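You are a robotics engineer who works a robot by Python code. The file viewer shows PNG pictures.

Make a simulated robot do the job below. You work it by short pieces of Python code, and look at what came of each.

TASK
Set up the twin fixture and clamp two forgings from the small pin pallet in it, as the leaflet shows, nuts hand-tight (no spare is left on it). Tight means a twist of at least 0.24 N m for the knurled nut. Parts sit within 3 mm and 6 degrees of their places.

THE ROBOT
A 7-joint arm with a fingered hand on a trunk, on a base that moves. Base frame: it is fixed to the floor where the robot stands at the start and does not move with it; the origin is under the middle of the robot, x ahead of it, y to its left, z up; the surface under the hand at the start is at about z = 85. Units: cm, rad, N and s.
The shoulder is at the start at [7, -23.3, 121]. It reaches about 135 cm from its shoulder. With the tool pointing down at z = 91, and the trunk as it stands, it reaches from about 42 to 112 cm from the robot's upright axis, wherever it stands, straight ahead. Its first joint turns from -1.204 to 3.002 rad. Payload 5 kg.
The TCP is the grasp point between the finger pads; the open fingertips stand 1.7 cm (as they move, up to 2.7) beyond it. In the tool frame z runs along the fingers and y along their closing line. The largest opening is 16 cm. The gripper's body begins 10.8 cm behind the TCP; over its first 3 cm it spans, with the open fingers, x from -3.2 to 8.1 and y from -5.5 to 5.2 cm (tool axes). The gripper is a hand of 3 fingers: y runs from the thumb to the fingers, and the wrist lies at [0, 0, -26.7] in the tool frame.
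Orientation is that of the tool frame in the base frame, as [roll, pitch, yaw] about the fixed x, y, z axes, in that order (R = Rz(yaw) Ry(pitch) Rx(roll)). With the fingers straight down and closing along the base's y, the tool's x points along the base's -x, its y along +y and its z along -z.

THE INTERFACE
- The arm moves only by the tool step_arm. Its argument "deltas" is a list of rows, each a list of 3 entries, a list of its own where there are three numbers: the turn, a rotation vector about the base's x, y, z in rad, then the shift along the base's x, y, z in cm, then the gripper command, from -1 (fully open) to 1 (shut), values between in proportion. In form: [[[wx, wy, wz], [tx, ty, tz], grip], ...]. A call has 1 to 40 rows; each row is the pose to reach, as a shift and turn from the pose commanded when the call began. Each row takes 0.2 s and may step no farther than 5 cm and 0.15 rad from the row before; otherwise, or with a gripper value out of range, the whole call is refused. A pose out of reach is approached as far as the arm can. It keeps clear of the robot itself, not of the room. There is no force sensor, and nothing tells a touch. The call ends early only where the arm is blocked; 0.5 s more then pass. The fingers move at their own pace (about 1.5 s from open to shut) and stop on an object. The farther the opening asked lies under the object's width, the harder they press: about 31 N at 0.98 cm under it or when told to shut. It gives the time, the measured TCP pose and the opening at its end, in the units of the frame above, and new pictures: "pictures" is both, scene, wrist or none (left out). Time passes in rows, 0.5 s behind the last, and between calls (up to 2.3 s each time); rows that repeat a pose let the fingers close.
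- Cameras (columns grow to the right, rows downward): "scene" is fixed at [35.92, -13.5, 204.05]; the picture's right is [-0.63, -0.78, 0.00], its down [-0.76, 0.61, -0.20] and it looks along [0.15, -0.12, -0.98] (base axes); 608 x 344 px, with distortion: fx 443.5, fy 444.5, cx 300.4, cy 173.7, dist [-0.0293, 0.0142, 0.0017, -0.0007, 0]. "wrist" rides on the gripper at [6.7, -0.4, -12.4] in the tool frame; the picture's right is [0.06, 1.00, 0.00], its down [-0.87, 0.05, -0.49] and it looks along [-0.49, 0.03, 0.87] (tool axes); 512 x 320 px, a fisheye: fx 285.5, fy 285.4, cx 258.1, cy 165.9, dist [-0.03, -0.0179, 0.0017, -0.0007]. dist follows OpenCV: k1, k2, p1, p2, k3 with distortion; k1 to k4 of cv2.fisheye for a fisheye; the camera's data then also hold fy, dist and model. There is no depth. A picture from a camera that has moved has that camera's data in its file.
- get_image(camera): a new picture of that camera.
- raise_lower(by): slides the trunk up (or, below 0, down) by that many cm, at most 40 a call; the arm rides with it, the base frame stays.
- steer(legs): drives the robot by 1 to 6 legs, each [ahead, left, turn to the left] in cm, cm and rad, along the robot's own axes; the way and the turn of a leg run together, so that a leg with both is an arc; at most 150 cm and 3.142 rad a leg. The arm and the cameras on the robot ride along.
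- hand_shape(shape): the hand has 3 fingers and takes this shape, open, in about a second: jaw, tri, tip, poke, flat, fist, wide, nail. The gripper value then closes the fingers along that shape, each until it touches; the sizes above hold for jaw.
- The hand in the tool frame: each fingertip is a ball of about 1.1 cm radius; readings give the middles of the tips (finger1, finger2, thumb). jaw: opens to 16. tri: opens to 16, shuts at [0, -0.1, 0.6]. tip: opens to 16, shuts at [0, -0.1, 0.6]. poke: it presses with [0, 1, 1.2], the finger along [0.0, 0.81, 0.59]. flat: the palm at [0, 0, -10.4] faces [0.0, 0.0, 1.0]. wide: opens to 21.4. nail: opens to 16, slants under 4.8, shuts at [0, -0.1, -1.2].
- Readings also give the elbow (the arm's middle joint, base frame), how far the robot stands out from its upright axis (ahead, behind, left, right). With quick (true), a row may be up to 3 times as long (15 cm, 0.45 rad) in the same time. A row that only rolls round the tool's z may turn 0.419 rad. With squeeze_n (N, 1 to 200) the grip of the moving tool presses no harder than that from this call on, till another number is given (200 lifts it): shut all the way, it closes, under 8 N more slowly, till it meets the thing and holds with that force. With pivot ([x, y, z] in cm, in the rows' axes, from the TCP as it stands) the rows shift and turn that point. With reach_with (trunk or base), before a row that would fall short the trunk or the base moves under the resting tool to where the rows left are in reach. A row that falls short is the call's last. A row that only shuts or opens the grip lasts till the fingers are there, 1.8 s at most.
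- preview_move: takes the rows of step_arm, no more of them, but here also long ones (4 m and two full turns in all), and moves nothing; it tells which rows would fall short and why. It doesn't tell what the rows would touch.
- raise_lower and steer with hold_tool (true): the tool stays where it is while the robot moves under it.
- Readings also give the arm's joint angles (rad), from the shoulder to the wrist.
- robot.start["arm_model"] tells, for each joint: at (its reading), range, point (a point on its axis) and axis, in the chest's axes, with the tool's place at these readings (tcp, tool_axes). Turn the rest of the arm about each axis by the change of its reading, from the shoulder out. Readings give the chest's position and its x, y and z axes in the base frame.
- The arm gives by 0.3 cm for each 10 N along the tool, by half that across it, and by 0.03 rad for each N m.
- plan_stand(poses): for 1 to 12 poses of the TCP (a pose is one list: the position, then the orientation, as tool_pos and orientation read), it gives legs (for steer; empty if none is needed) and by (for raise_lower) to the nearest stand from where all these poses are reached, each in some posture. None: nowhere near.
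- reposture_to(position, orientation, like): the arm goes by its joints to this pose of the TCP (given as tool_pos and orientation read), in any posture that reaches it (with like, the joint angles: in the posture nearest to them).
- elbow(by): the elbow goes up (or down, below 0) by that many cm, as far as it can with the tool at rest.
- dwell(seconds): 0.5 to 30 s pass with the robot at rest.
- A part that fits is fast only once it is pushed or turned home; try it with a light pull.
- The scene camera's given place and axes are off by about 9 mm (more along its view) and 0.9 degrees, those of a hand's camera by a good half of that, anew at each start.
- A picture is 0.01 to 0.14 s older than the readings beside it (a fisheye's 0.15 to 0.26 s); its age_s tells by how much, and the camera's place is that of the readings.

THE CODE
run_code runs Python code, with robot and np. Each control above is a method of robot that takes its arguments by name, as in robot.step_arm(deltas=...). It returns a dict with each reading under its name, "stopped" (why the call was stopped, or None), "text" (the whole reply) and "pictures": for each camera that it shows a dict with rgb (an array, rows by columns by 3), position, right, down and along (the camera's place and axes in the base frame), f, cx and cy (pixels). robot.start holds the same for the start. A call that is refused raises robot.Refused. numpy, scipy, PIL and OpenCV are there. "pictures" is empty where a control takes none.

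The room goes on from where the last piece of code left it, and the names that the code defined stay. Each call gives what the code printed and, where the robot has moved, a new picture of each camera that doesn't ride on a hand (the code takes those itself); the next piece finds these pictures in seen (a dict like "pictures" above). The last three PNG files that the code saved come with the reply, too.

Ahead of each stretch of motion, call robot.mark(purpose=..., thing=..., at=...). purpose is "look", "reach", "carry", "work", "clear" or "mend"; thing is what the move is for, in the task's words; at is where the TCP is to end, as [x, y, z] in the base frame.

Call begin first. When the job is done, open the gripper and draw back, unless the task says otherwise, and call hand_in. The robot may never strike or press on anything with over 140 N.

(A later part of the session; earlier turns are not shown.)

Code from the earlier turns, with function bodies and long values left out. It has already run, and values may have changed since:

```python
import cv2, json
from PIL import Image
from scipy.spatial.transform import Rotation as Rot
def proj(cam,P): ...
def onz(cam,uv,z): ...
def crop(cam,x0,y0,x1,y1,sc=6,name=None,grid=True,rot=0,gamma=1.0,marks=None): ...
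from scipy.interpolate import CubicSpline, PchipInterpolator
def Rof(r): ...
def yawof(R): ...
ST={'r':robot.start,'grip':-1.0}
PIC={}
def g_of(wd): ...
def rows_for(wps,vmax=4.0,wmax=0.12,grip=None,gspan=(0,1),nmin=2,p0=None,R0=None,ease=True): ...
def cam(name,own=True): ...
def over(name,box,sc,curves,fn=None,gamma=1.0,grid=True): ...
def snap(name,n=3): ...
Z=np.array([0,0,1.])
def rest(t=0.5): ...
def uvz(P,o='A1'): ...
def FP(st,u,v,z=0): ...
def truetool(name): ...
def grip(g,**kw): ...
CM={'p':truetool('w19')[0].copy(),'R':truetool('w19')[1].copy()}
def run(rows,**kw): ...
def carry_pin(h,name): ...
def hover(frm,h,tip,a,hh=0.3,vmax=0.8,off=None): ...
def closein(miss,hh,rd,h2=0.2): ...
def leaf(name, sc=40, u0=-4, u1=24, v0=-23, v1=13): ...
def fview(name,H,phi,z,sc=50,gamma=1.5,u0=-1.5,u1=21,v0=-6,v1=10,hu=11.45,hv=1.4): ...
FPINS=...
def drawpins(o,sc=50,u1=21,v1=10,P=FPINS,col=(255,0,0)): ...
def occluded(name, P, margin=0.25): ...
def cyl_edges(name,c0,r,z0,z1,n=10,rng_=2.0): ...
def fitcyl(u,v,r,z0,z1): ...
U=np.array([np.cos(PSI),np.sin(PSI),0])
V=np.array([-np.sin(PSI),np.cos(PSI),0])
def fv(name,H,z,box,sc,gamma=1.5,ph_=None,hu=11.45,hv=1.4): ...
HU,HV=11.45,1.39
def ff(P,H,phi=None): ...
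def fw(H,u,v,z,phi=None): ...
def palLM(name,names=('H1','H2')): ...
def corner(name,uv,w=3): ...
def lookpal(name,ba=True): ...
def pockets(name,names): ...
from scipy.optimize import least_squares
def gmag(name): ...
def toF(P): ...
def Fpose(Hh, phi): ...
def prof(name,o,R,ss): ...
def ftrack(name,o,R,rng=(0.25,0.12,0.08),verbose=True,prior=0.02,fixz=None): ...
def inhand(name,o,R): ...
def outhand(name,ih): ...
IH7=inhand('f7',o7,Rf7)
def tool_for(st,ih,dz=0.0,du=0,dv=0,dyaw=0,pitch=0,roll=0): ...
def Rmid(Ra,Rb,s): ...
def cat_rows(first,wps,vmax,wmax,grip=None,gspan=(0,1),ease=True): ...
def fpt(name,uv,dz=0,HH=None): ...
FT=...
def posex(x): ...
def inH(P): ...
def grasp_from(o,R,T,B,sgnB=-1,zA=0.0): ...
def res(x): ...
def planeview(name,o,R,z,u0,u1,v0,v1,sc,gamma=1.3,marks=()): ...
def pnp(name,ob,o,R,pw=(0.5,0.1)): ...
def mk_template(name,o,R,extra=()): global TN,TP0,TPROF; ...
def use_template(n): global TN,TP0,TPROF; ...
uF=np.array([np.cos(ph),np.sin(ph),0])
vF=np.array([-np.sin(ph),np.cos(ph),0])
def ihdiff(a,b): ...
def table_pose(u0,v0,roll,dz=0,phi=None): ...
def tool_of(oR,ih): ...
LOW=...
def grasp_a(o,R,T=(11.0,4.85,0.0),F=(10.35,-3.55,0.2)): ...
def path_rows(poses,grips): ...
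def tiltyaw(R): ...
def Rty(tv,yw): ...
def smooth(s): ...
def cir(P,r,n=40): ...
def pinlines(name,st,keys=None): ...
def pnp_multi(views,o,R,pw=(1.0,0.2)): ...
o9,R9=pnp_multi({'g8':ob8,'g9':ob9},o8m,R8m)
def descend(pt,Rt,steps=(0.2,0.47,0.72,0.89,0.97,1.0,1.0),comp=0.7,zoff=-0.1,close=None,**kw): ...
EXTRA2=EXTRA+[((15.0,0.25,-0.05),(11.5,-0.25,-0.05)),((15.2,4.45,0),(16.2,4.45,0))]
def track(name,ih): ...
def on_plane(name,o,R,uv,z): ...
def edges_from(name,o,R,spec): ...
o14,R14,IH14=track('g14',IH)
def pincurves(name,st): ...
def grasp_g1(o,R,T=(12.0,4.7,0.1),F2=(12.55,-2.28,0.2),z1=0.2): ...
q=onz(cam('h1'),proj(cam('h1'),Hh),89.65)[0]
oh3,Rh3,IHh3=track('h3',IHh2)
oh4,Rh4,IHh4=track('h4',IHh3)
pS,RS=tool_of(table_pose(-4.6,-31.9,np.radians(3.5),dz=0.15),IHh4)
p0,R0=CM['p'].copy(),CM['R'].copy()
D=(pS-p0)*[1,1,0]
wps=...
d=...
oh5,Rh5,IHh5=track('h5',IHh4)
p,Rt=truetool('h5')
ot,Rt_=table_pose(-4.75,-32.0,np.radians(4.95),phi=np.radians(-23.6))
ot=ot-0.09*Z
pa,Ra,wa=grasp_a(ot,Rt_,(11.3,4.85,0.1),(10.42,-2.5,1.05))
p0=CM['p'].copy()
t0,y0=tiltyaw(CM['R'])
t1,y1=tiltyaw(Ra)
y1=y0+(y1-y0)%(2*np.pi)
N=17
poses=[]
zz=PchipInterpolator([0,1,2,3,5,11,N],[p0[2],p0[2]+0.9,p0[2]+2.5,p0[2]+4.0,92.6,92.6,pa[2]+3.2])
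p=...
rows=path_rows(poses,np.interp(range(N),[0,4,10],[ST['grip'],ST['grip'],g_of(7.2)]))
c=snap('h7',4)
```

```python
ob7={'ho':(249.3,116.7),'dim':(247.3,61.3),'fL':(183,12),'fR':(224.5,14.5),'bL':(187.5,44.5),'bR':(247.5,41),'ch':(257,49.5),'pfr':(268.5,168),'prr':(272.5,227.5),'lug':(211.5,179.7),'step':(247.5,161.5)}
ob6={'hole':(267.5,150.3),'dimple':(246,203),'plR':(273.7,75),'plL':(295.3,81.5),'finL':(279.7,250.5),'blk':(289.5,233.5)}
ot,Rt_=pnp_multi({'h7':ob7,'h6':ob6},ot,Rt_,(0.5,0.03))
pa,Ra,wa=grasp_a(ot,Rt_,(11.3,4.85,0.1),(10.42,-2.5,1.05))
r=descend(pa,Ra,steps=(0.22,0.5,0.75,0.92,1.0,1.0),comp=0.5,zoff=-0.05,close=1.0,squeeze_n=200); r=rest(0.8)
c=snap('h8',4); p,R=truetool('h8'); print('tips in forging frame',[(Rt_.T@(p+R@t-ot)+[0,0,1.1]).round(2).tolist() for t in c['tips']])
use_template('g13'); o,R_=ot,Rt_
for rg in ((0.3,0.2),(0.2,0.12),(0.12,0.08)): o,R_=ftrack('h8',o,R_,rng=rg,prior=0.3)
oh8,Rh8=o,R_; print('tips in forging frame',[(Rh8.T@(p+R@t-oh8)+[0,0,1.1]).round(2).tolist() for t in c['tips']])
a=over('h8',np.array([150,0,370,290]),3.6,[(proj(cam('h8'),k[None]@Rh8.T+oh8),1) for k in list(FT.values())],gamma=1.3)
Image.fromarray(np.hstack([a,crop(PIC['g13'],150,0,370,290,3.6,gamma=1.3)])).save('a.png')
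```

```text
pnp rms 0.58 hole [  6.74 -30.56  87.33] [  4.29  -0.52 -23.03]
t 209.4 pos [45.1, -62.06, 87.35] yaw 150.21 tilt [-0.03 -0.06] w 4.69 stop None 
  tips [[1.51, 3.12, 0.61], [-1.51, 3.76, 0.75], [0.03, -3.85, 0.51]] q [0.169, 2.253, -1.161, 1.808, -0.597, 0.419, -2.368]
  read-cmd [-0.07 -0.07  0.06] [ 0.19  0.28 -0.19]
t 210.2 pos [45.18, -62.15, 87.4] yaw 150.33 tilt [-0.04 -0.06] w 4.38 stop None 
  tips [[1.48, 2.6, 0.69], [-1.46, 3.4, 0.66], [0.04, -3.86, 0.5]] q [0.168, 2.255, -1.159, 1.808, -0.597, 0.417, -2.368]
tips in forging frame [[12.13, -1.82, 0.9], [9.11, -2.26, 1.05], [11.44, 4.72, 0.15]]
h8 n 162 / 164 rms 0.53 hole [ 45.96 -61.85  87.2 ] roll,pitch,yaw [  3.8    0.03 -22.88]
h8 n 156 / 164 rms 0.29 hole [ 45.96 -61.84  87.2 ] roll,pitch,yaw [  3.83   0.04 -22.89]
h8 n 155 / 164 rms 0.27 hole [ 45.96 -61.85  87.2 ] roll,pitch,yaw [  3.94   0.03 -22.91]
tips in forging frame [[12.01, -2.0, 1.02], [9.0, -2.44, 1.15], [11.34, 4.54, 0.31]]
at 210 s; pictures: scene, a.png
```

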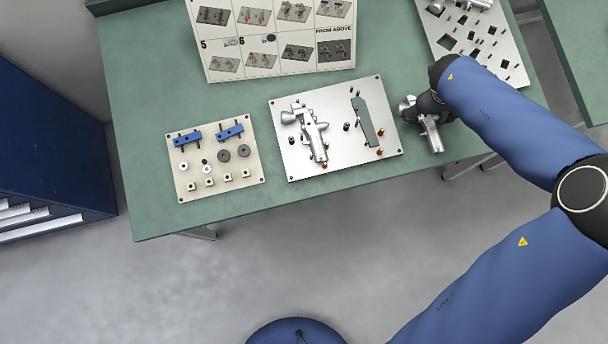

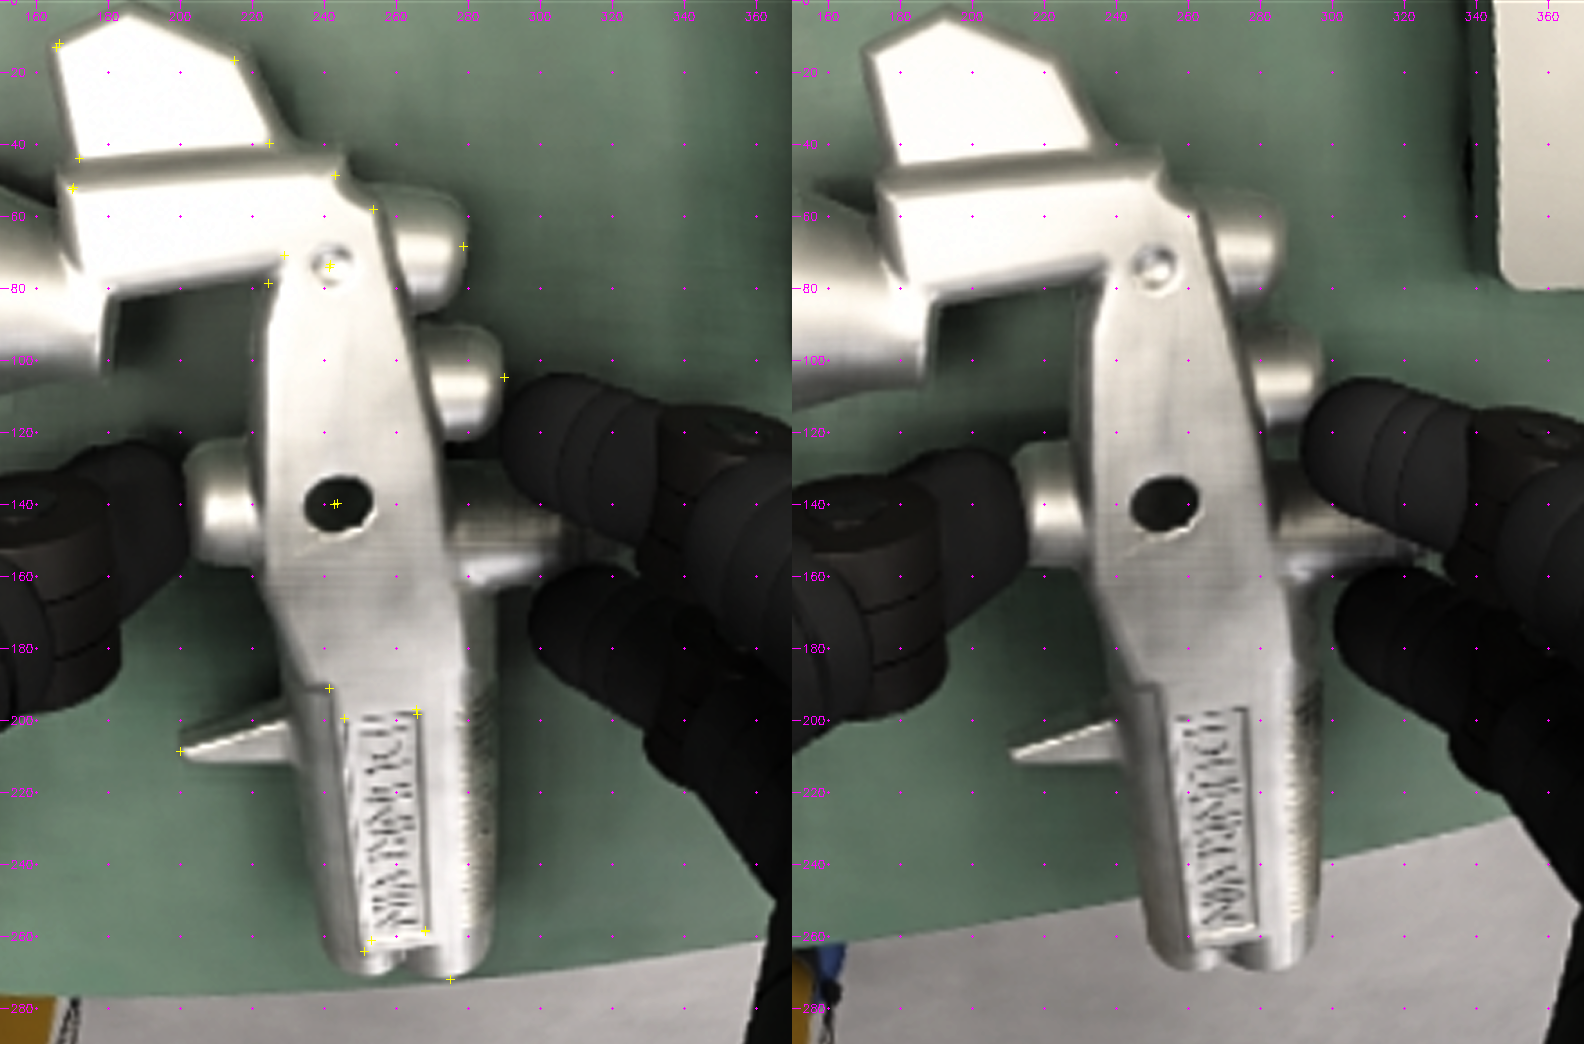

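```python
IHh8=inhand('h8',oh8,Rh8)
robot.mark(purpose='carry',thing='forging 2',at=(CM['p']+2.3*Z).tolist())
ax=Rh8[:,0]
rows=[[((np.radians(-5.5)*ax+np.radians(-1.2)*Z)*s**1.5).tolist(),(2.3*s*Z).tolist(),1.0] for s in (0.12,0.3,0.52,0.74,0.9,1.0)]
r=run(rows); r=rest(0.7); c=snap('h9',4)
oh9,Rh9,IHh9=track('h9',IHh8); ihdiff(IHh8,IHh9); ihdiff(IH14,IHh9)
p,R=truetool('h9'); print('tips in forging frame',[(Rh9.T@(p+R@t-oh9)+[0,0,1.1]).round(2).tolist() for t in c['tips']]); print((LOW@Rh9.T+oh9)[:,2].round(2))
a=over('h9',np.array([150,0,370,290]),3.6,[(proj(cam('h9'),k[None]@Rh9.T+oh9),1) for k in list(FT.values())],gamma=1.3)
Image.fromarray(np.hstack([a,crop(PIC['g13'],150,0,370,290,3.6,gamma=1.3)])).save('a.png')
```

```text
t 211.9 pos [45.31, -62.03, 89.75] yaw 148.98 tilt [-0.07 -0.14] w 0.35 stop None 
  tips [[1.43, 0.7, 0.57], [-1.52, 1.11, 0.62], [0.06, -1.69, 0.56]] q [0.124, 2.292, -1.103, 1.845, -0.653, 0.367, -2.321]
  read-cmd [ 0.14 -0.04  0.16] [ 0.37  0.32 -0.2 ]
t 212.6 pos [45.32, -62.03, 89.73] yaw 149.09 tilt [-0.07 -0.14] w 0.0 stop None 
  tips [[1.55, 0.24, 0.52], [-1.58, 0.32, 0.58], [-0.03, -0.69, 0.33]] q [0.124, 2.292, -1.103, 1.845, -0.653, 0.367, -2.321]
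h9 n 44 / 164 rms 0.63 hole [ 45.92 -61.78  88.52] roll,pitch,yaw [  3.4    4.62 -24.85]
turn in hand [ 4.   -5.19  0.18] com shift [-0.23 -0.12  0.78]
turn in hand [ 3.48 -5.59  1.8 ] com shift [-0.16 -0.64  0.59]
tips in forging frame [[12.46, 0.48, 1.99], [9.35, 0.7, 1.65], [10.99, 1.58, 1.83]]
[87.11 86.84 86.52 86.62 85.9  86.47 85.62 86.11]
at 213 s; pictures: scene, a.png
```

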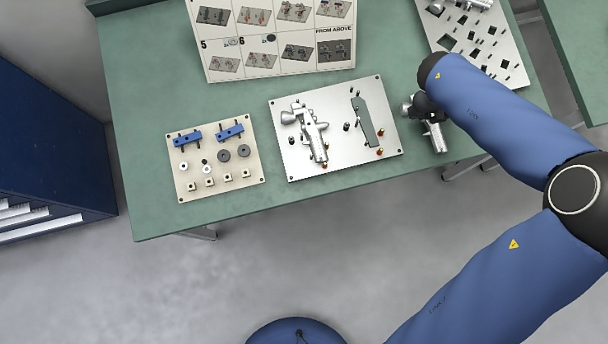

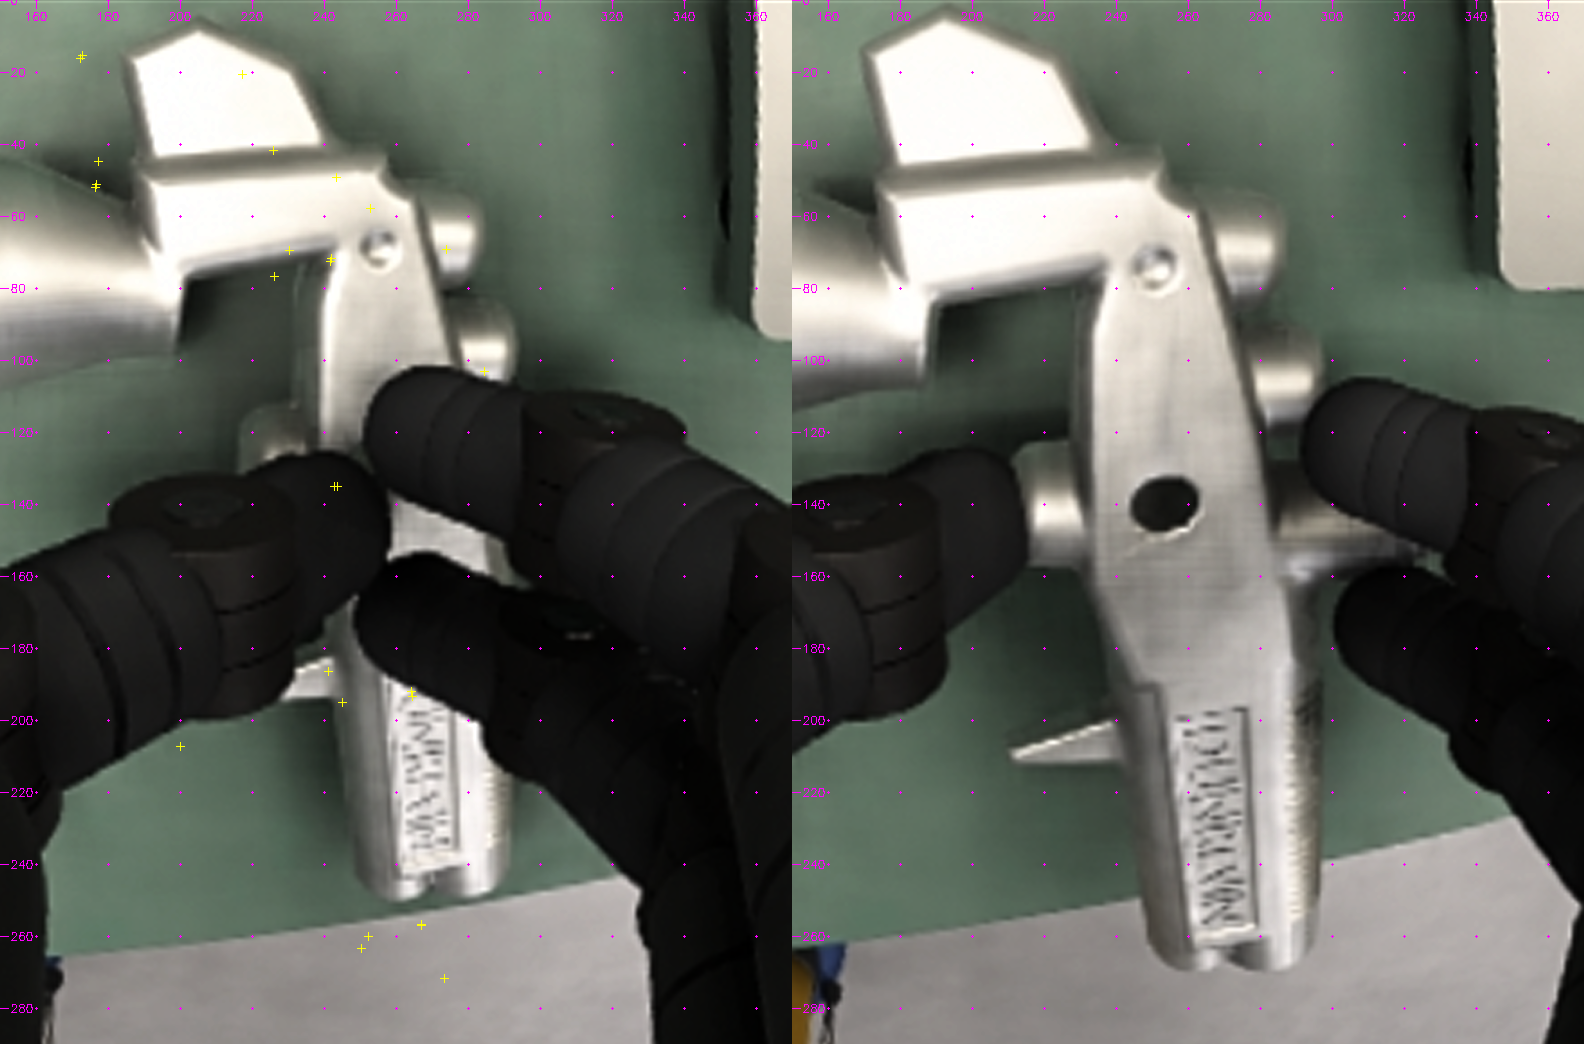

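```python
ob={'fL':(186.5,16.5),'fR':(230,19),'frL':(193,43.3),'frR':(239.5,40),'bL':(191,51),'bR':(254.5,47.5),'ch':(264,56.5),'nc':(243.5,66),'dim':(255.5,69),'prr':(277.5,236.5),'prl':(262.5,242)}
def pnp_flat(name,ob,o,R):
    """only slide and turn on the table"""
    c=cam(name); C=o+R@[10,2,0]
    def pose(x):
        dR=Rot.from_euler('z',x[2]).as_matrix(); return C+[x[0],x[1],0]+dR@(o-C),dR@R
    def f(x):
        o2,R2=pose(x); return np.concatenate([proj(c,o2+R2@FT[k])[0]-v for k,v in ob.items()])
    s=least_squares(f,np.zeros(3)); print('rms %.2f'%np.sqrt(np.mean(s.fun**2)),s.x[:2].round(2),np.degrees(s.x[2]).round(2)); return pose(s.x)
o_,R_=pnp_multi({'h9':ob},ot,Rt_,(2,0.3))
ot2,Rt2=pnp_flat('h9',ob,ot-0.04*Z,Rt_)
pg,Rg,wg,F1=grasp_g1(ot2,Rt2,(12.12,4.6,-0.1),(12.6,-2.3,0.3),0.3); print(F1,wg,np.degrees(yawof(Rg)),np.degrees(Rg[:2,2]))
for w in (wg,wg+1.4): print([uvz(pg+Rg@np.array(t)).round(2).tolist() for t in ([1.5,1.03+w/2,.6],[-1.5,1.03+w/2,.6],[0,-1.14-w/2,.5])])
print(uvz(CM['p']),uvz(pg))
Image.fromarray(planeview('g9',o9,R9,-1.1,8,19,-5.5,9,60,marks=[(12.12,4.6,1.15),(12.6,-2.3,1.03),(F1[0],F1[1],1.03)]+[v for k,v in FPINS.items()])).save('b.png')
```

```text
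pnp rms 0.48 hole [  6.73 -31.18  87.41] [ -3.1   -1.34 -22.74]
rms 0.68 [-0.29 -0.59] -0.02
[15.48 -1.45  0.3 ] 4.593164939502699 173.40160189254317 [ 1.67 -0.47]
[[10.81, -33.9, 86.31], [7.95, -34.81, 86.22], [7.33, -27.91, 86.34]]
[[11.02, -34.57, 86.32], [8.16, -35.48, 86.23], [7.12, -27.24, 86.33]]
[  6.19 -30.82  89.59] [  8.36 -31.19  86.85]
at 213 s; pictures: b.png
```

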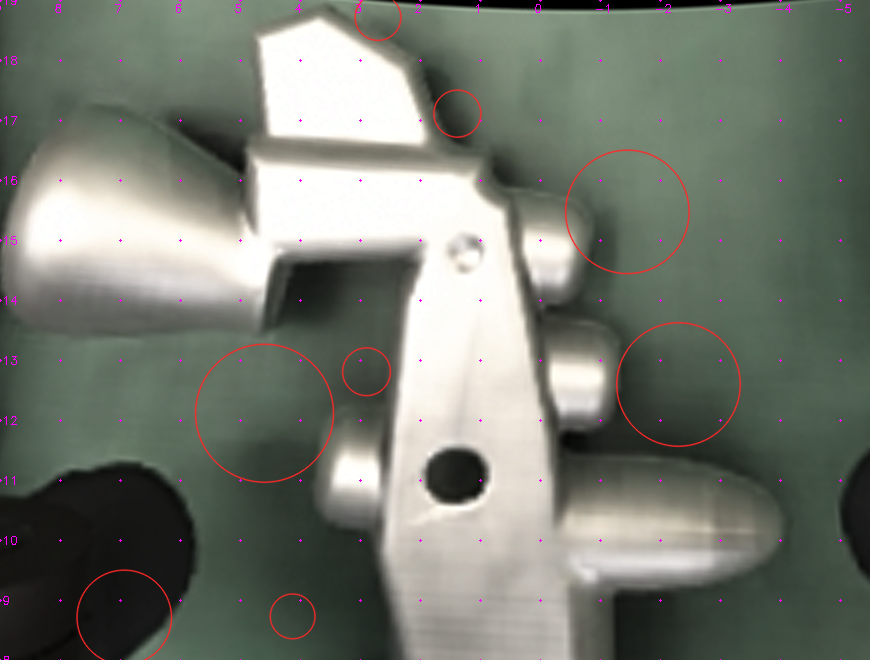

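```python
for n,pts in (('g9',[(98.5,20),(101,60),(106.5,90),(116,130)]),('g8',[(397.3,30),(403,70),(405.5,120)])):
    print(n,[uvz(onz(cam(n),np.array([k],float),87.06)[0]).round(2).tolist() for k in pts])
T4=(12.62,-2.42,0.27); B4=(16.85,8.9,-0.3)
pg,Rg,wg,A_,GF=grasp_from(ot2,Rt2,T4,B4,-1,-0.3); print(A_.round(2),wg,np.degrees(yawof(Rg)),np.degrees(Rg[:2,2]))
for w in (wg,wg+0.9): print([uvz(pg+Rg@np.array(t)).round(2).tolist() for t in ([1.5,1.03+w/2,.6],[-1.5,1.03+w/2,.6],[0,-1.14-w/2,.5])])
Image.fromarray(planeview('h7',ot,Rt_,-1.1,9,19,-5,11.5,60,marks=[(T4[0],T4[1],1.15),(B4[0],B4[1],1.03),(A_[0],A_[1],1.03)])).save('b.png')
```

```text
g9 [[13.95, -21.63, 87.06], [11.16, -21.47, 87.06], [9.02, -21.52, 87.06], [6.03, -21.62, 87.06]]
g8 [[-1.4, -21.67, 87.06], [1.01, -21.61, 87.06], [4.13, -21.66, 87.06]]
[13.93  9.59 -0.3 ] 9.83417427394447 -36.39372320115235 [0.82 1.94]
[[9.05, -22.88, 86.53], [11.98, -23.51, 86.5], [7.97, -34.93, 86.19]]
[[9.14, -22.44, 86.54], [12.07, -23.07, 86.52], [7.88, -35.37, 86.17]]
at 213 s; pictures: b.png
```

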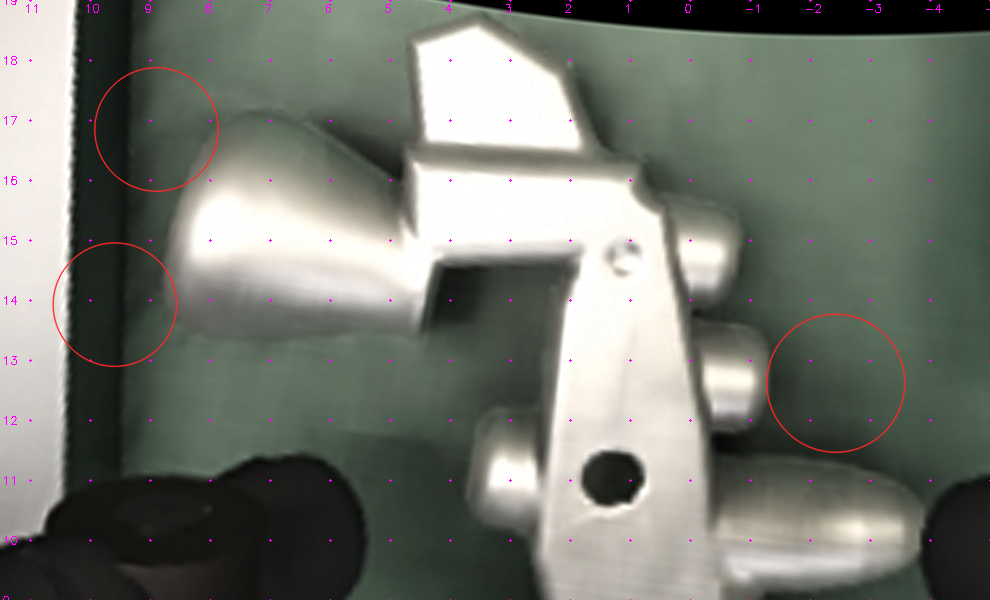

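```python
T4=(12.62,-2.42,0.36)
pg,Rg,wg,A_,GF=grasp_from(ot2,Rt2,T4,B4,-1,-0.3); pg0=pg-0.25*Rg[:,1]*[1,1,0]
p0=CM['p'].copy(); t0,y0=tiltyaw(CM['R']); t1,y1=tiltyaw(Rg); y1=y0-(y0-y1)%(2*np.pi); print(np.degrees([y0,y1]))
N=17; poses=[]
zz=PchipInterpolator([0,1,2,4,11,N],[p0[2],p0[2]+0.8,p0[2]+2.0,93.2,93.4,pg[2]+4.0])
for i in range(1,N+1):
    s=smooth((i-0.5)/(N-1.0)); k=smooth(i/10); p=p0+(pg0-p0)*smooth(i/(N-2)); p[2]=zz(i)
    poses.append((p,Rty(t0+(t1-t0)*k,y0+(y1-y0)*s)))
rows=path_rows(poses,np.interp(range(N),[0,1,11],[0.9,0.8,g_of(wg+0.5)]))
robot.mark(purpose='mend',thing='forging 2',at=pg.tolist())
r=run(rows,quick=True); r=rest(0.6); c=snap('h10',4)
use_template('f7'); o,R_=ot2,Rt2
for rg in ((0.25,0.15),(0.12,0.08)): o,R_=ftrack('h10',o,R_,rng=rg,prior=0.5)
print(uvz(o+R_@[HU,HV,0]),uvz(ot2+Rt2@[HU,HV,0]))
over('h10',np.array([130,0,420,260]),4,[(proj(cam('h10'),k[None]@Rt2.T+ot2),1) for k in list(FT.values())]+[proj(cam('h10'),np.array([FP('A',u,-21.62,87.06) for u in np.linspace(6,21,20)]))],'b.png',gamma=1.3)
```

```text
[149.18 -36.38]
t 216.4 pos [48.59, -61.8, 90.9] yaw -36.71 tilt [0.01 0.03] w 10.13 stop None 
  tips [[1.46, 6.2, 0.58], [-1.52, 6.15, 0.61], [-0.03, -6.39, 0.51]] q [0.73, 2.098, -1.15, 1.688, -1.168, 0.361, 0.651]
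  read-cmd [ 0.04  0.01 -0.05] [-0.06 -0.21 -0.33]
t 217.0 pos [48.59, -61.8, 90.94] yaw -36.59 tilt [0.01 0.02] w 10.13 stop None 
  tips [[1.46, 6.2, 0.58], [-1.52, 6.15, 0.61], [-0.03, -6.39, 0.51]] q [0.73, 2.098, -1.148, 1.688, -1.166, 0.361, 0.649]
h10 n 100 / 107 rms 0.53 hole [ 45.48 -62.67  87.06] roll,pitch,yaw [  1.39  -3.67 -22.98]
h10 n 94 / 107 rms 0.41 hole [ 45.48 -62.66  87.1 ] roll,pitch,yaw [  0.81  -3.58 -22.94]
[  6.74 -31.3   87.1 ] [  6.72 -31.21  87.29]
at 217 s; pictures: scene, b.png
```

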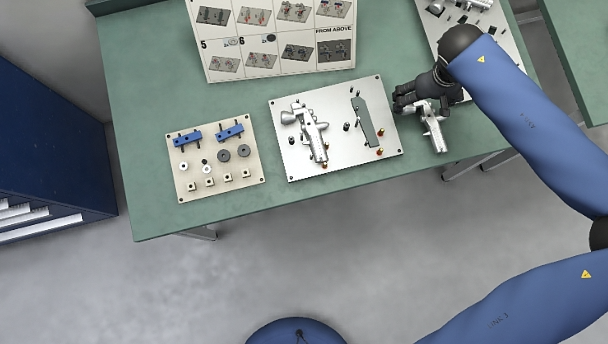

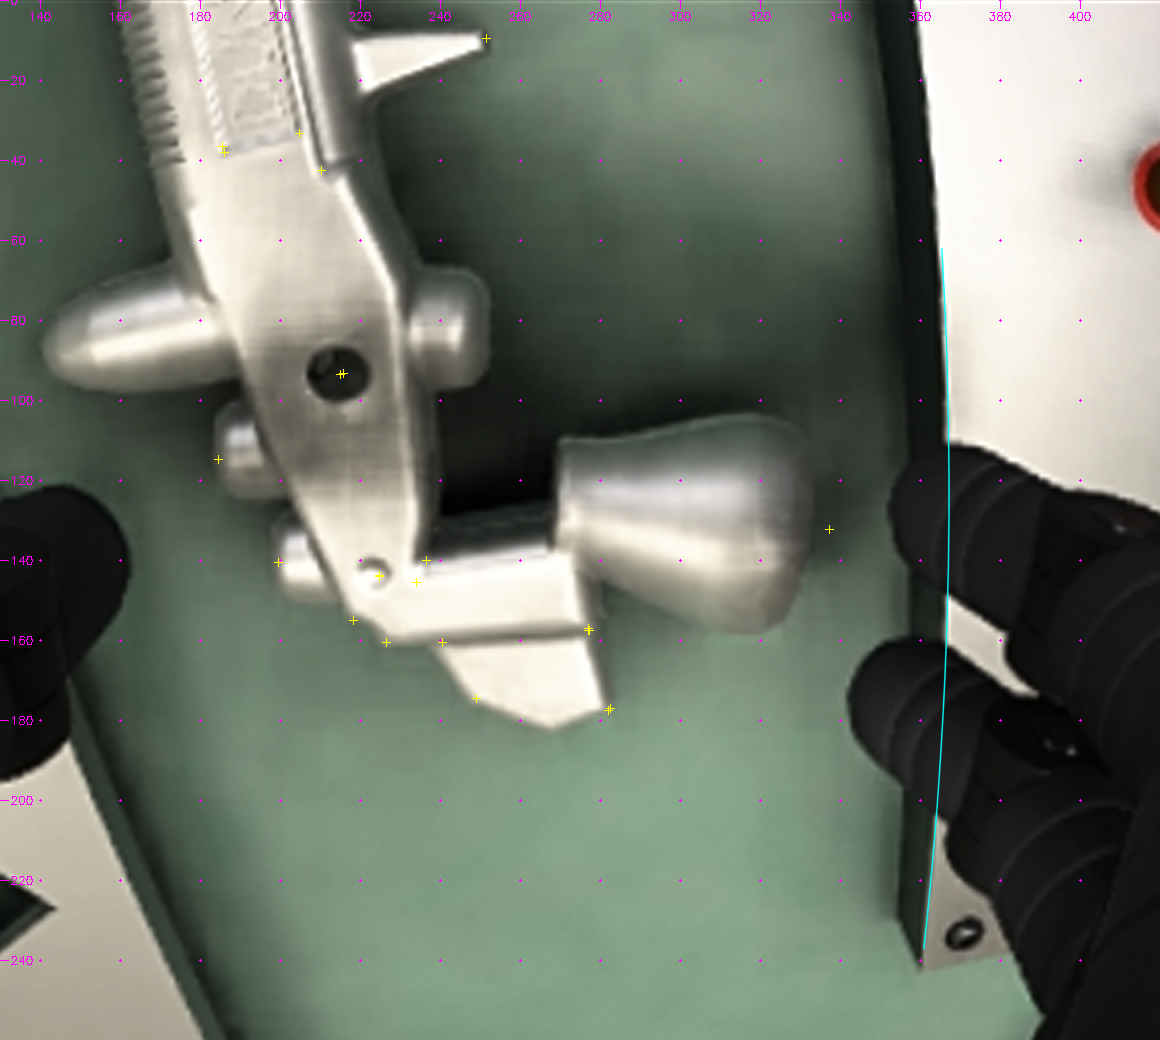

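```python
ot3=ot2-0.07*V
pg,Rg,wg,A_,GF=grasp_from(ot3,Rt2,T4,B4,-1,-0.3)
tips=np.array(PIC['h10']['tips']); a=uvz(pg+Rg@tips[0]); pg0=pg+(-22.9-a[1])/(Rg[:,1]@V)*Rg[:,1]*[1,1,0]
print([uvz(pg0+Rg@t).round(2).tolist() for t in tips])
robot.mark(purpose='mend',thing='forging 2',at=pg.tolist())
r=descend(pg0,Rg,steps=(0.22,0.48,0.7,0.87,0.97,1.0),comp=0.5,zoff=-0.02)
p=np.array(r['tool_pos']); R=Rof(r); print([uvz(p+R@np.array(t)).round(2).tolist() for t in r['fingertips']])
r=grip(1.0,squeeze_n=200); r=rest(0.8); c=snap('h11',4)
use_template('f7'); o,R_=outhand('h11',IH7)
for rg in ((0.3,0.2),(0.2,0.12),(0.12,0.08)): o,R_=ftrack('h11',o,R_,rng=rg,prior=0.3)
p,R=truetool('h11'); print('tips in forging frame',[(R_.T@(p+R@t-o)+[0,0,1.1]).round(2).tolist() for t in c['tips']])
a=over('h11',np.array([130,0,380,230]),3.4,[(proj(cam('h11'),k[None]@R_.T+o),1) for k in list(FT.values())],gamma=1.0)
Image.fromarray(np.hstack([a,crop(PIC['f7'],130,0,380,230,3.4)])).save('a.png')
```

```text
[[9.1, -22.9, 86.55], [12.0, -23.58, 86.5], [7.89, -35.52, 86.26]]
t 218.5 pos [48.4, -61.82, 86.94] yaw -36.59 tilt [0.01 0.02] w 10.13 stop None 
  tips [[1.46, 6.2, 0.58], [-1.52, 6.15, 0.61], [-0.03, -6.39, 0.51]] q [0.74, 2.07, -1.216, 1.688, -1.107, 0.332, 0.663]
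  read-cmd [-0.14  0.02  0.01] [-0.27 -0.28 -0.32]
[[8.98, -22.96, 86.54], [11.88, -23.64, 86.49], [7.72, -35.57, 86.25]]
t 219.7 pos [48.43, -61.83, 86.94] yaw -36.48 tilt [0.01 0.03] w 8.94 stop None 
  tips [[1.51, 5.41, 0.65], [-1.55, 5.62, 0.56], [0.0, -5.6, 0.61]] q [0.74, 2.07, -1.216, 1.688, -1.107, 0.332, 0.66]
  read-cmd [-0.11  0.01  0.01] [-0.24 -0.23 -0.2 ]
t 220.5 pos [48.43, -61.83, 86.94] yaw -36.48 tilt [0.01 0.03] w 8.94 stop None 
  tips [[1.51, 5.41, 0.65], [-1.55, 5.62, 0.56], [0.0, -5.6, 0.61]] q [0.74, 2.07, -1.216, 1.688, -1.107, 0.332, 0.66]
h11 n 80 / 107 rms 1.09 hole [ 45.08 -62.39  88.26] roll,pitch,yaw [  6.6   12.27 -27.07]
h11 n 77 / 107 rms 0.61 hole [ 45.07 -62.4   88.25] roll,pitch,yaw [  6.87  12.47 -27.13]
h11 n 73 / 107 rms 0.52 hole [ 45.08 -62.4   88.24] roll,pitch,yaw [  7.28  12.54 -27.13]
tips in forging frame [[13.9, 8.8, -1.15], [16.87, 8.6, -0.38], [13.67, -2.26, -0.07]]
at 221 s; pictures: scene, a.png
```

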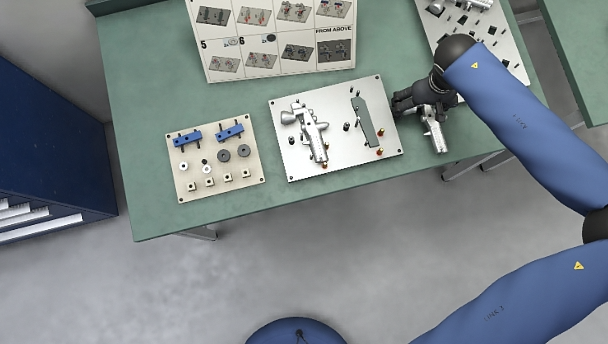

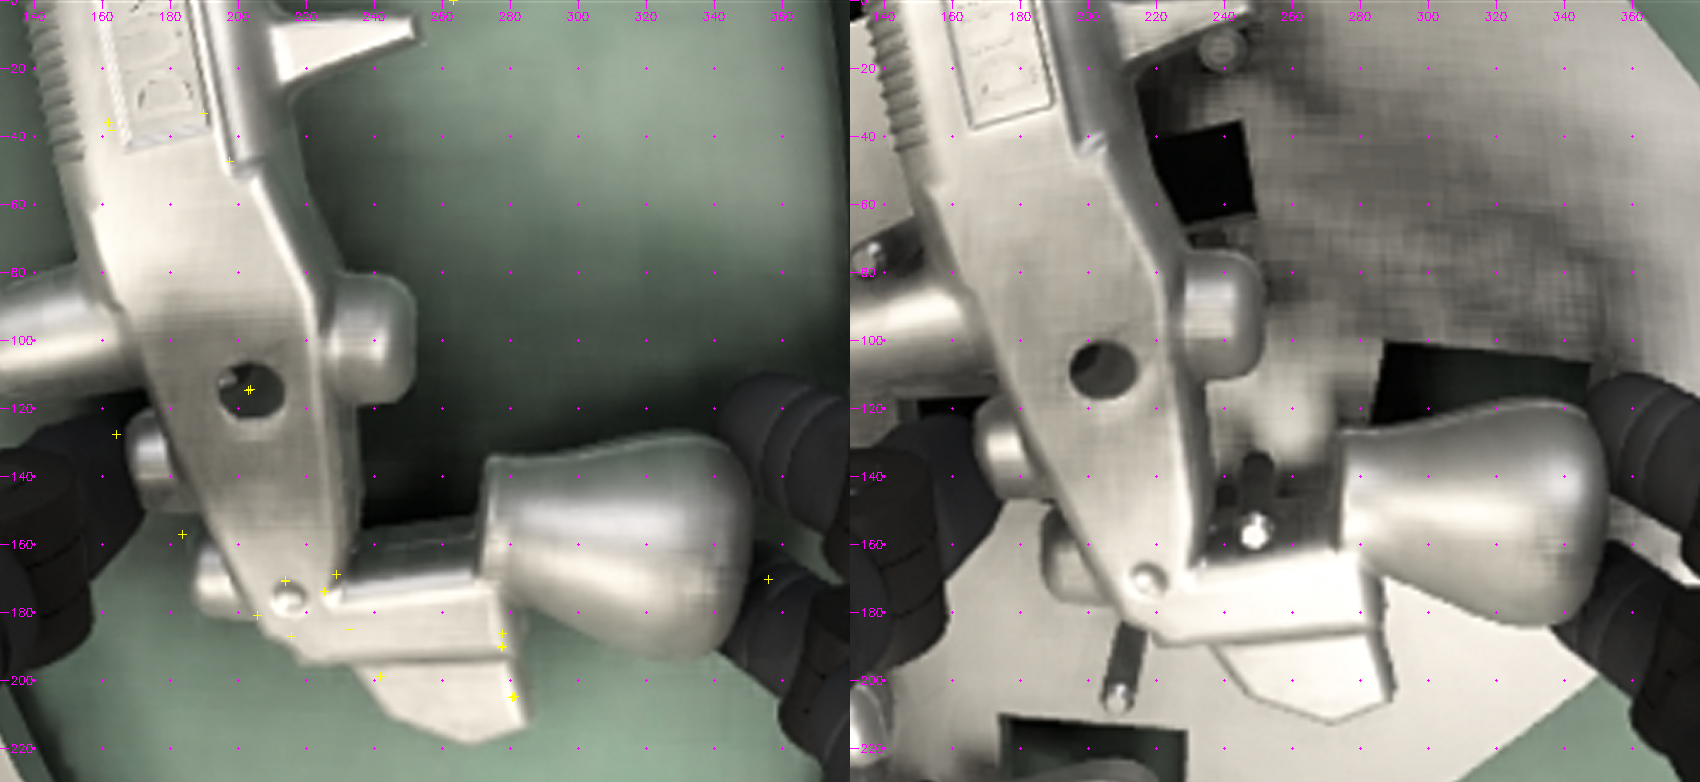

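```python
oh11,Rh11=pnp('h11',{'hole':(203.8,114.7),'dimple':(214.7,176),'plR':(167,44),'plL':(190.5,38),'blk':(279,192.5),'finL':(284,212.5),'notch':(228.5,173)},ot3,Rt2,(0.15,0.015))
p,R=truetool('h11'); print('tips in forging frame',[(Rh11.T@(p+R@t-oh11)+[0,0,1.1]).round(2).tolist() for t in PIC['h11']['tips']])
mk_template('h11',oh11,Rh11,EXTRA2); IHh11=inhand('h11',oh11,Rh11)
robot.mark(purpose='carry',thing='forging 2',at=(CM['p']+1.8*Z).tolist())
rows=[[((np.radians(-3.5)*U+np.radians(2.0)*Rg[:,1]*[1,1,0])*s**1.5).tolist(),(1.8*s*Z-0.3*s*V).tolist(),1.0] for s in (0.1,0.28,0.5,0.72,0.9,1.0)]
r=run(rows); r=rest(0.5); c=snap('h12',4)
oh12,Rh12,IHh12=track('h12',IHh11); ihdiff(IHh11,IHh12); print((LOW@Rh12.T+oh12)[:,2].round(2))
r=rest(1.0); c=snap('h13',4)
oh13,Rh13,IHh13=track('h13',IHh12); ihdiff(IHh12,IHh13)
p,R=truetool('h13'); print('tips in forging frame',[(Rh13.T@(p+R@t-oh13)+[0,0,1.1]).round(2).tolist() for t in c['tips']])
a=over('h13',np.array([130,0,380,230]),3.4,[(proj(cam('h13'),k[None]@Rh13.T+oh13),1) for k in list(FT.values())],gamma=1.0)
Image.fromarray(np.hstack([crop(PIC['h12'],130,0,380,230,3.4),a])).save('a.png')
```

```text
pnp rms 0.57 [-0.16 -0.1  -0.05] [-0.1  0.3 -1. ]
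tips in forging frame [[13.63, 9.06, -0.24], [16.67, 8.61, -0.15], [12.75, -2.01, 0.28]]
template 131
t 222.0 pos [48.41, -62.15, 88.85] yaw -36.43 tilt [-0.04 -0.  ] w 8.88 stop None 
  tips [[1.44, 5.38, 0.78], [-1.55, 5.62, 0.56], [0.0, -5.6, 0.61]] q [0.689, 2.066, -1.143, 1.677, -1.182, 0.323, 0.656]
  read-cmd [-0.   -0.04  0.12] [ 0.05 -0.37 -0.14]
t 222.5 pos [48.39, -62.15, 88.86] yaw -36.25 tilt [-0.04 -0.01] w 7.72 stop None 
  tips [[1.55, 3.54, 0.49], [-1.55, 6.14, 0.67], [0.01, -5.05, 0.49]] q [0.688, 2.065, -1.141, 1.676, -1.185, 0.323, 0.654]
h12 n 34 / 131 rms 0.71 hole [ 45.09 -62.56  91.16] roll,pitch,yaw [  1.27  14.21 -29.65]
turn in hand [ 1.85 12.44  5.43] com shift [ 0.64  0.37 -2.13]
[91.63 90.82 89.84 89.69 87.82 87.88 87.48 87.9 ]
t 223.5 pos [48.39, -62.15, 88.85] yaw -36.36 tilt [-0.04 -0.  ] w 7.72 stop None 
  tips [[1.57, 3.59, 0.54], [-1.55, 6.14, 0.67], [0.01, -5.05, 0.49]] q [0.686, 2.065, -1.14, 1.676, -1.185, 0.323, 0.654]
h13 n 39 / 131 rms 0.60 hole [ 45.09 -62.94  90.39] roll,pitch,yaw [ 10.21  13.54 -32.59]
turn in hand [-8.86  0.1   4.68] com shift [-0.3  -0.05  0.66]
tips in forging frame [[12.93, 7.08, -1.79], [16.18, 9.46, -1.74], [13.83, -1.42, 0.22]]
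at 223 s; pictures: scene, a.png
```

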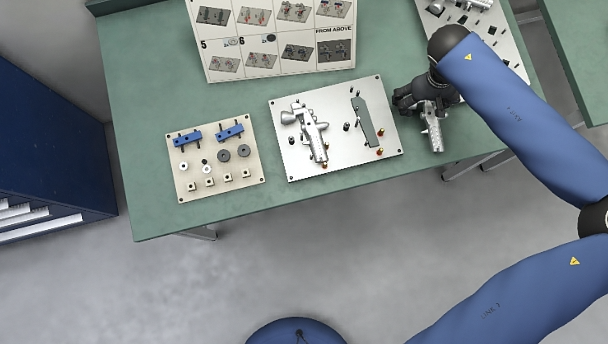

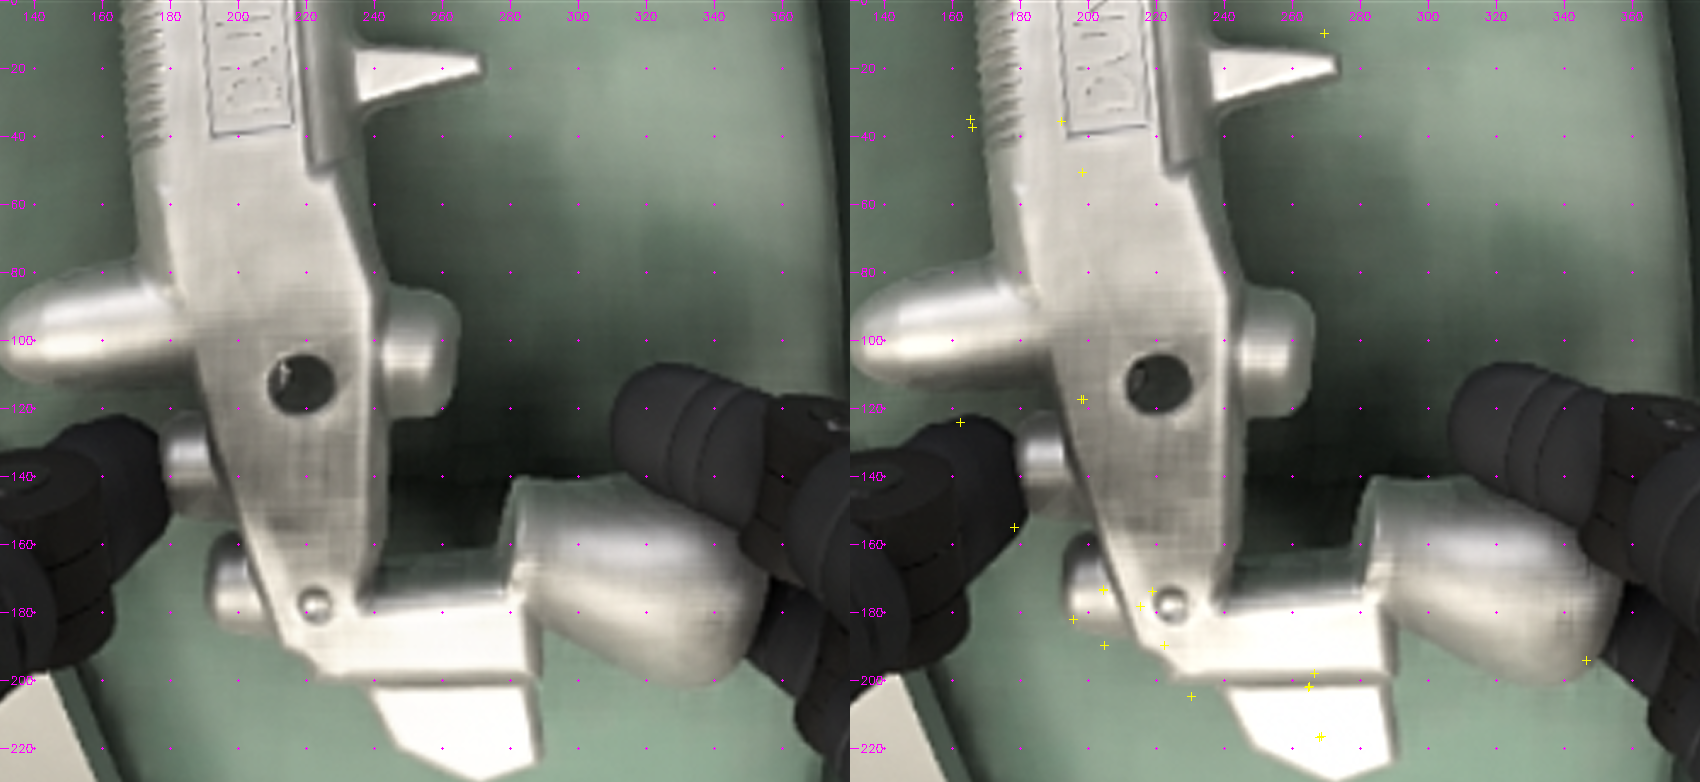

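```python
o0,R0_=outhand('h13',IHh11)
oh13,Rh13=pnp('h13',{'hole':(220.7,112.5),'dimple':(224.7,178),'plR':(193.5,40),'plL':(218,37),'blk':(286,200.5),'finL':(290,224),'notch':(237.5,176),'lug':(273,19)},o0,R0_,(3,0.5))
use_template('h11')
for rg in ((0.15,0.1),(0.1,0.08)): oh13,Rh13=ftrack('h13',oh13,Rh13,rng=rg,prior=0.3)
IHh13=inhand('h13',oh13,Rh13); ihdiff(IHh11,IHh13); print((LOW@Rh13.T+oh13)[:,2].round(2))
oh12,Rh12=ftrack('h12',oh13,Rh13,rng=(0.15,0.1,0.08),prior=0.3); ihdiff(inhand('h12',oh12,Rh12),IHh13)
p,R=truetool('h13'); print('tips in forging frame',[(Rh13.T@(p+R@t-oh13)+[0,0,1.1]).round(2).tolist() for t in PIC['h13']['tips']])
over('h13',np.array([110,0,420,260]),4,[(proj(cam('h13'),k[None]@Rh13.T+oh13),1) for k in list(FT.values())],'a.png')
```

```text
pnp rms 0.93 [ 0.7   0.51 -0.75] [-9.  -8.  -4.4]
h13 n 117 / 131 rms 0.60 hole [ 45.69 -62.44  89.04] roll,pitch,yaw [ -1.2   -6.8  -28.17]
h13 n 114 / 131 rms 0.55 hole [ 45.69 -62.44  89.04] roll,pitch,yaw [ -1.29  -6.82 -28.17]
turn in hand [ 0.81 -8.95  4.53] com shift [-0.21  0.85  0.5 ]
[85.61 86.   86.48 87.33 87.44 88.26 86.44 87.36]
h12 n 113 / 131 rms 0.48 hole [ 45.64 -62.52  89.04] roll,pitch,yaw [ -1.14  -7.01 -28.19]
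turn in hand [ 0.17 -0.01 -0.12] com shift [ 0.01  0.08 -0.  ]
tips in forging frame [[12.53, 6.7, 0.31], [15.92, 8.79, -0.36], [12.87, -2.07, 0.31]]
at 223 s; pictures: a.png
```

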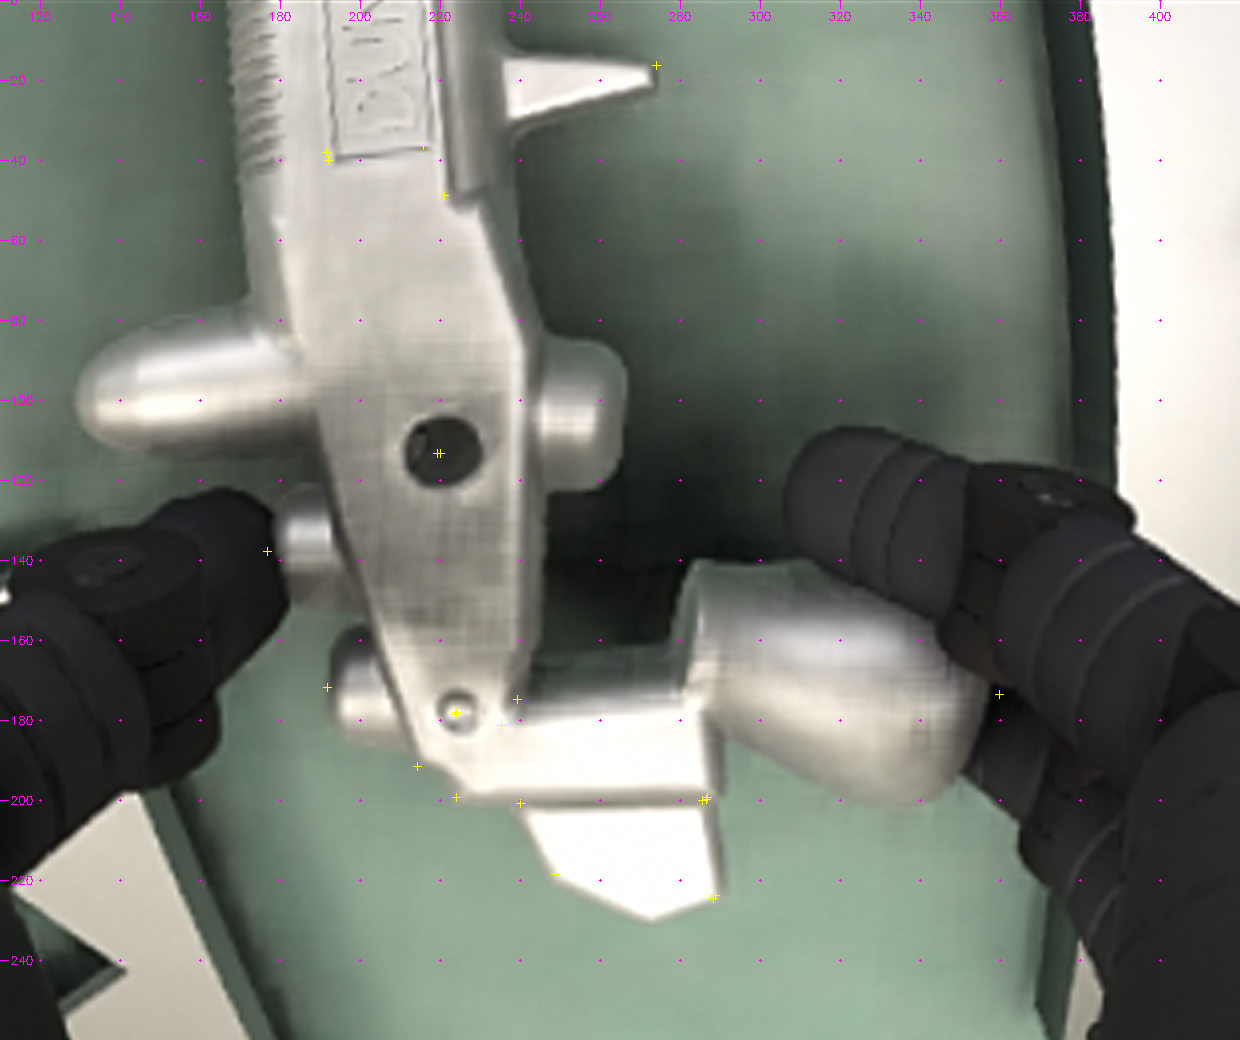

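```python
d=-0.8*U-0.5*V; rv=np.radians(3.0)*U-np.radians(2.0)*Rg[:,1]*[1,1,0]
robot.mark(purpose='mend',thing='forging 2',at=(CM['p']+d-1.85*Z).tolist())
rows=[[(rv*s).tolist(),(d*min(1,1.5*s)-1.82*s*Z).tolist(),1.0] for s in (0.2,0.45,0.7,0.9,1.0,1.0)]
rows.append([rv.tolist(),(d-1.82*Z).tolist(),g_of(10.9)])
r=run(rows); r=rest(0.5); c=snap('h14',4)
p,R=truetool('h14'); print([uvz(p+R@t).round(2).tolist() for t in c['tips']])
crop(PIC['h14'],110,0,420,260,4,'a.png')
```

```text
t 226.1 pos [47.42, -62.28, 86.92] yaw -36.25 tilt [0.01 0.02] w 11.18 stop None 
  tips [[1.51, 6.61, 0.56], [-1.43, 6.7, 0.64], [-0.09, -6.64, 0.47]] q [0.737, 2.084, -1.23, 1.696, -1.096, 0.328, 0.653]
  read-cmd [-0.06 -0.04  0.01] [-0.23 -0.18  0.04]
t 226.6 pos [47.42, -62.29, 86.92] yaw -36.25 tilt [0.01 0.02] w 11.03 stop None 
  tips [[1.51, 6.42, 0.57], [-1.48, 6.46, 0.57], [-0.09, -6.64, 0.47]] q [0.737, 2.084, -1.23, 1.696, -1.096, 0.328, 0.653]
[[8.23, -23.56, 86.48], [11.16, -24.15, 86.46], [7.07, -36.67, 86.33]]
at 227 s; pictures: scene, a.png
```

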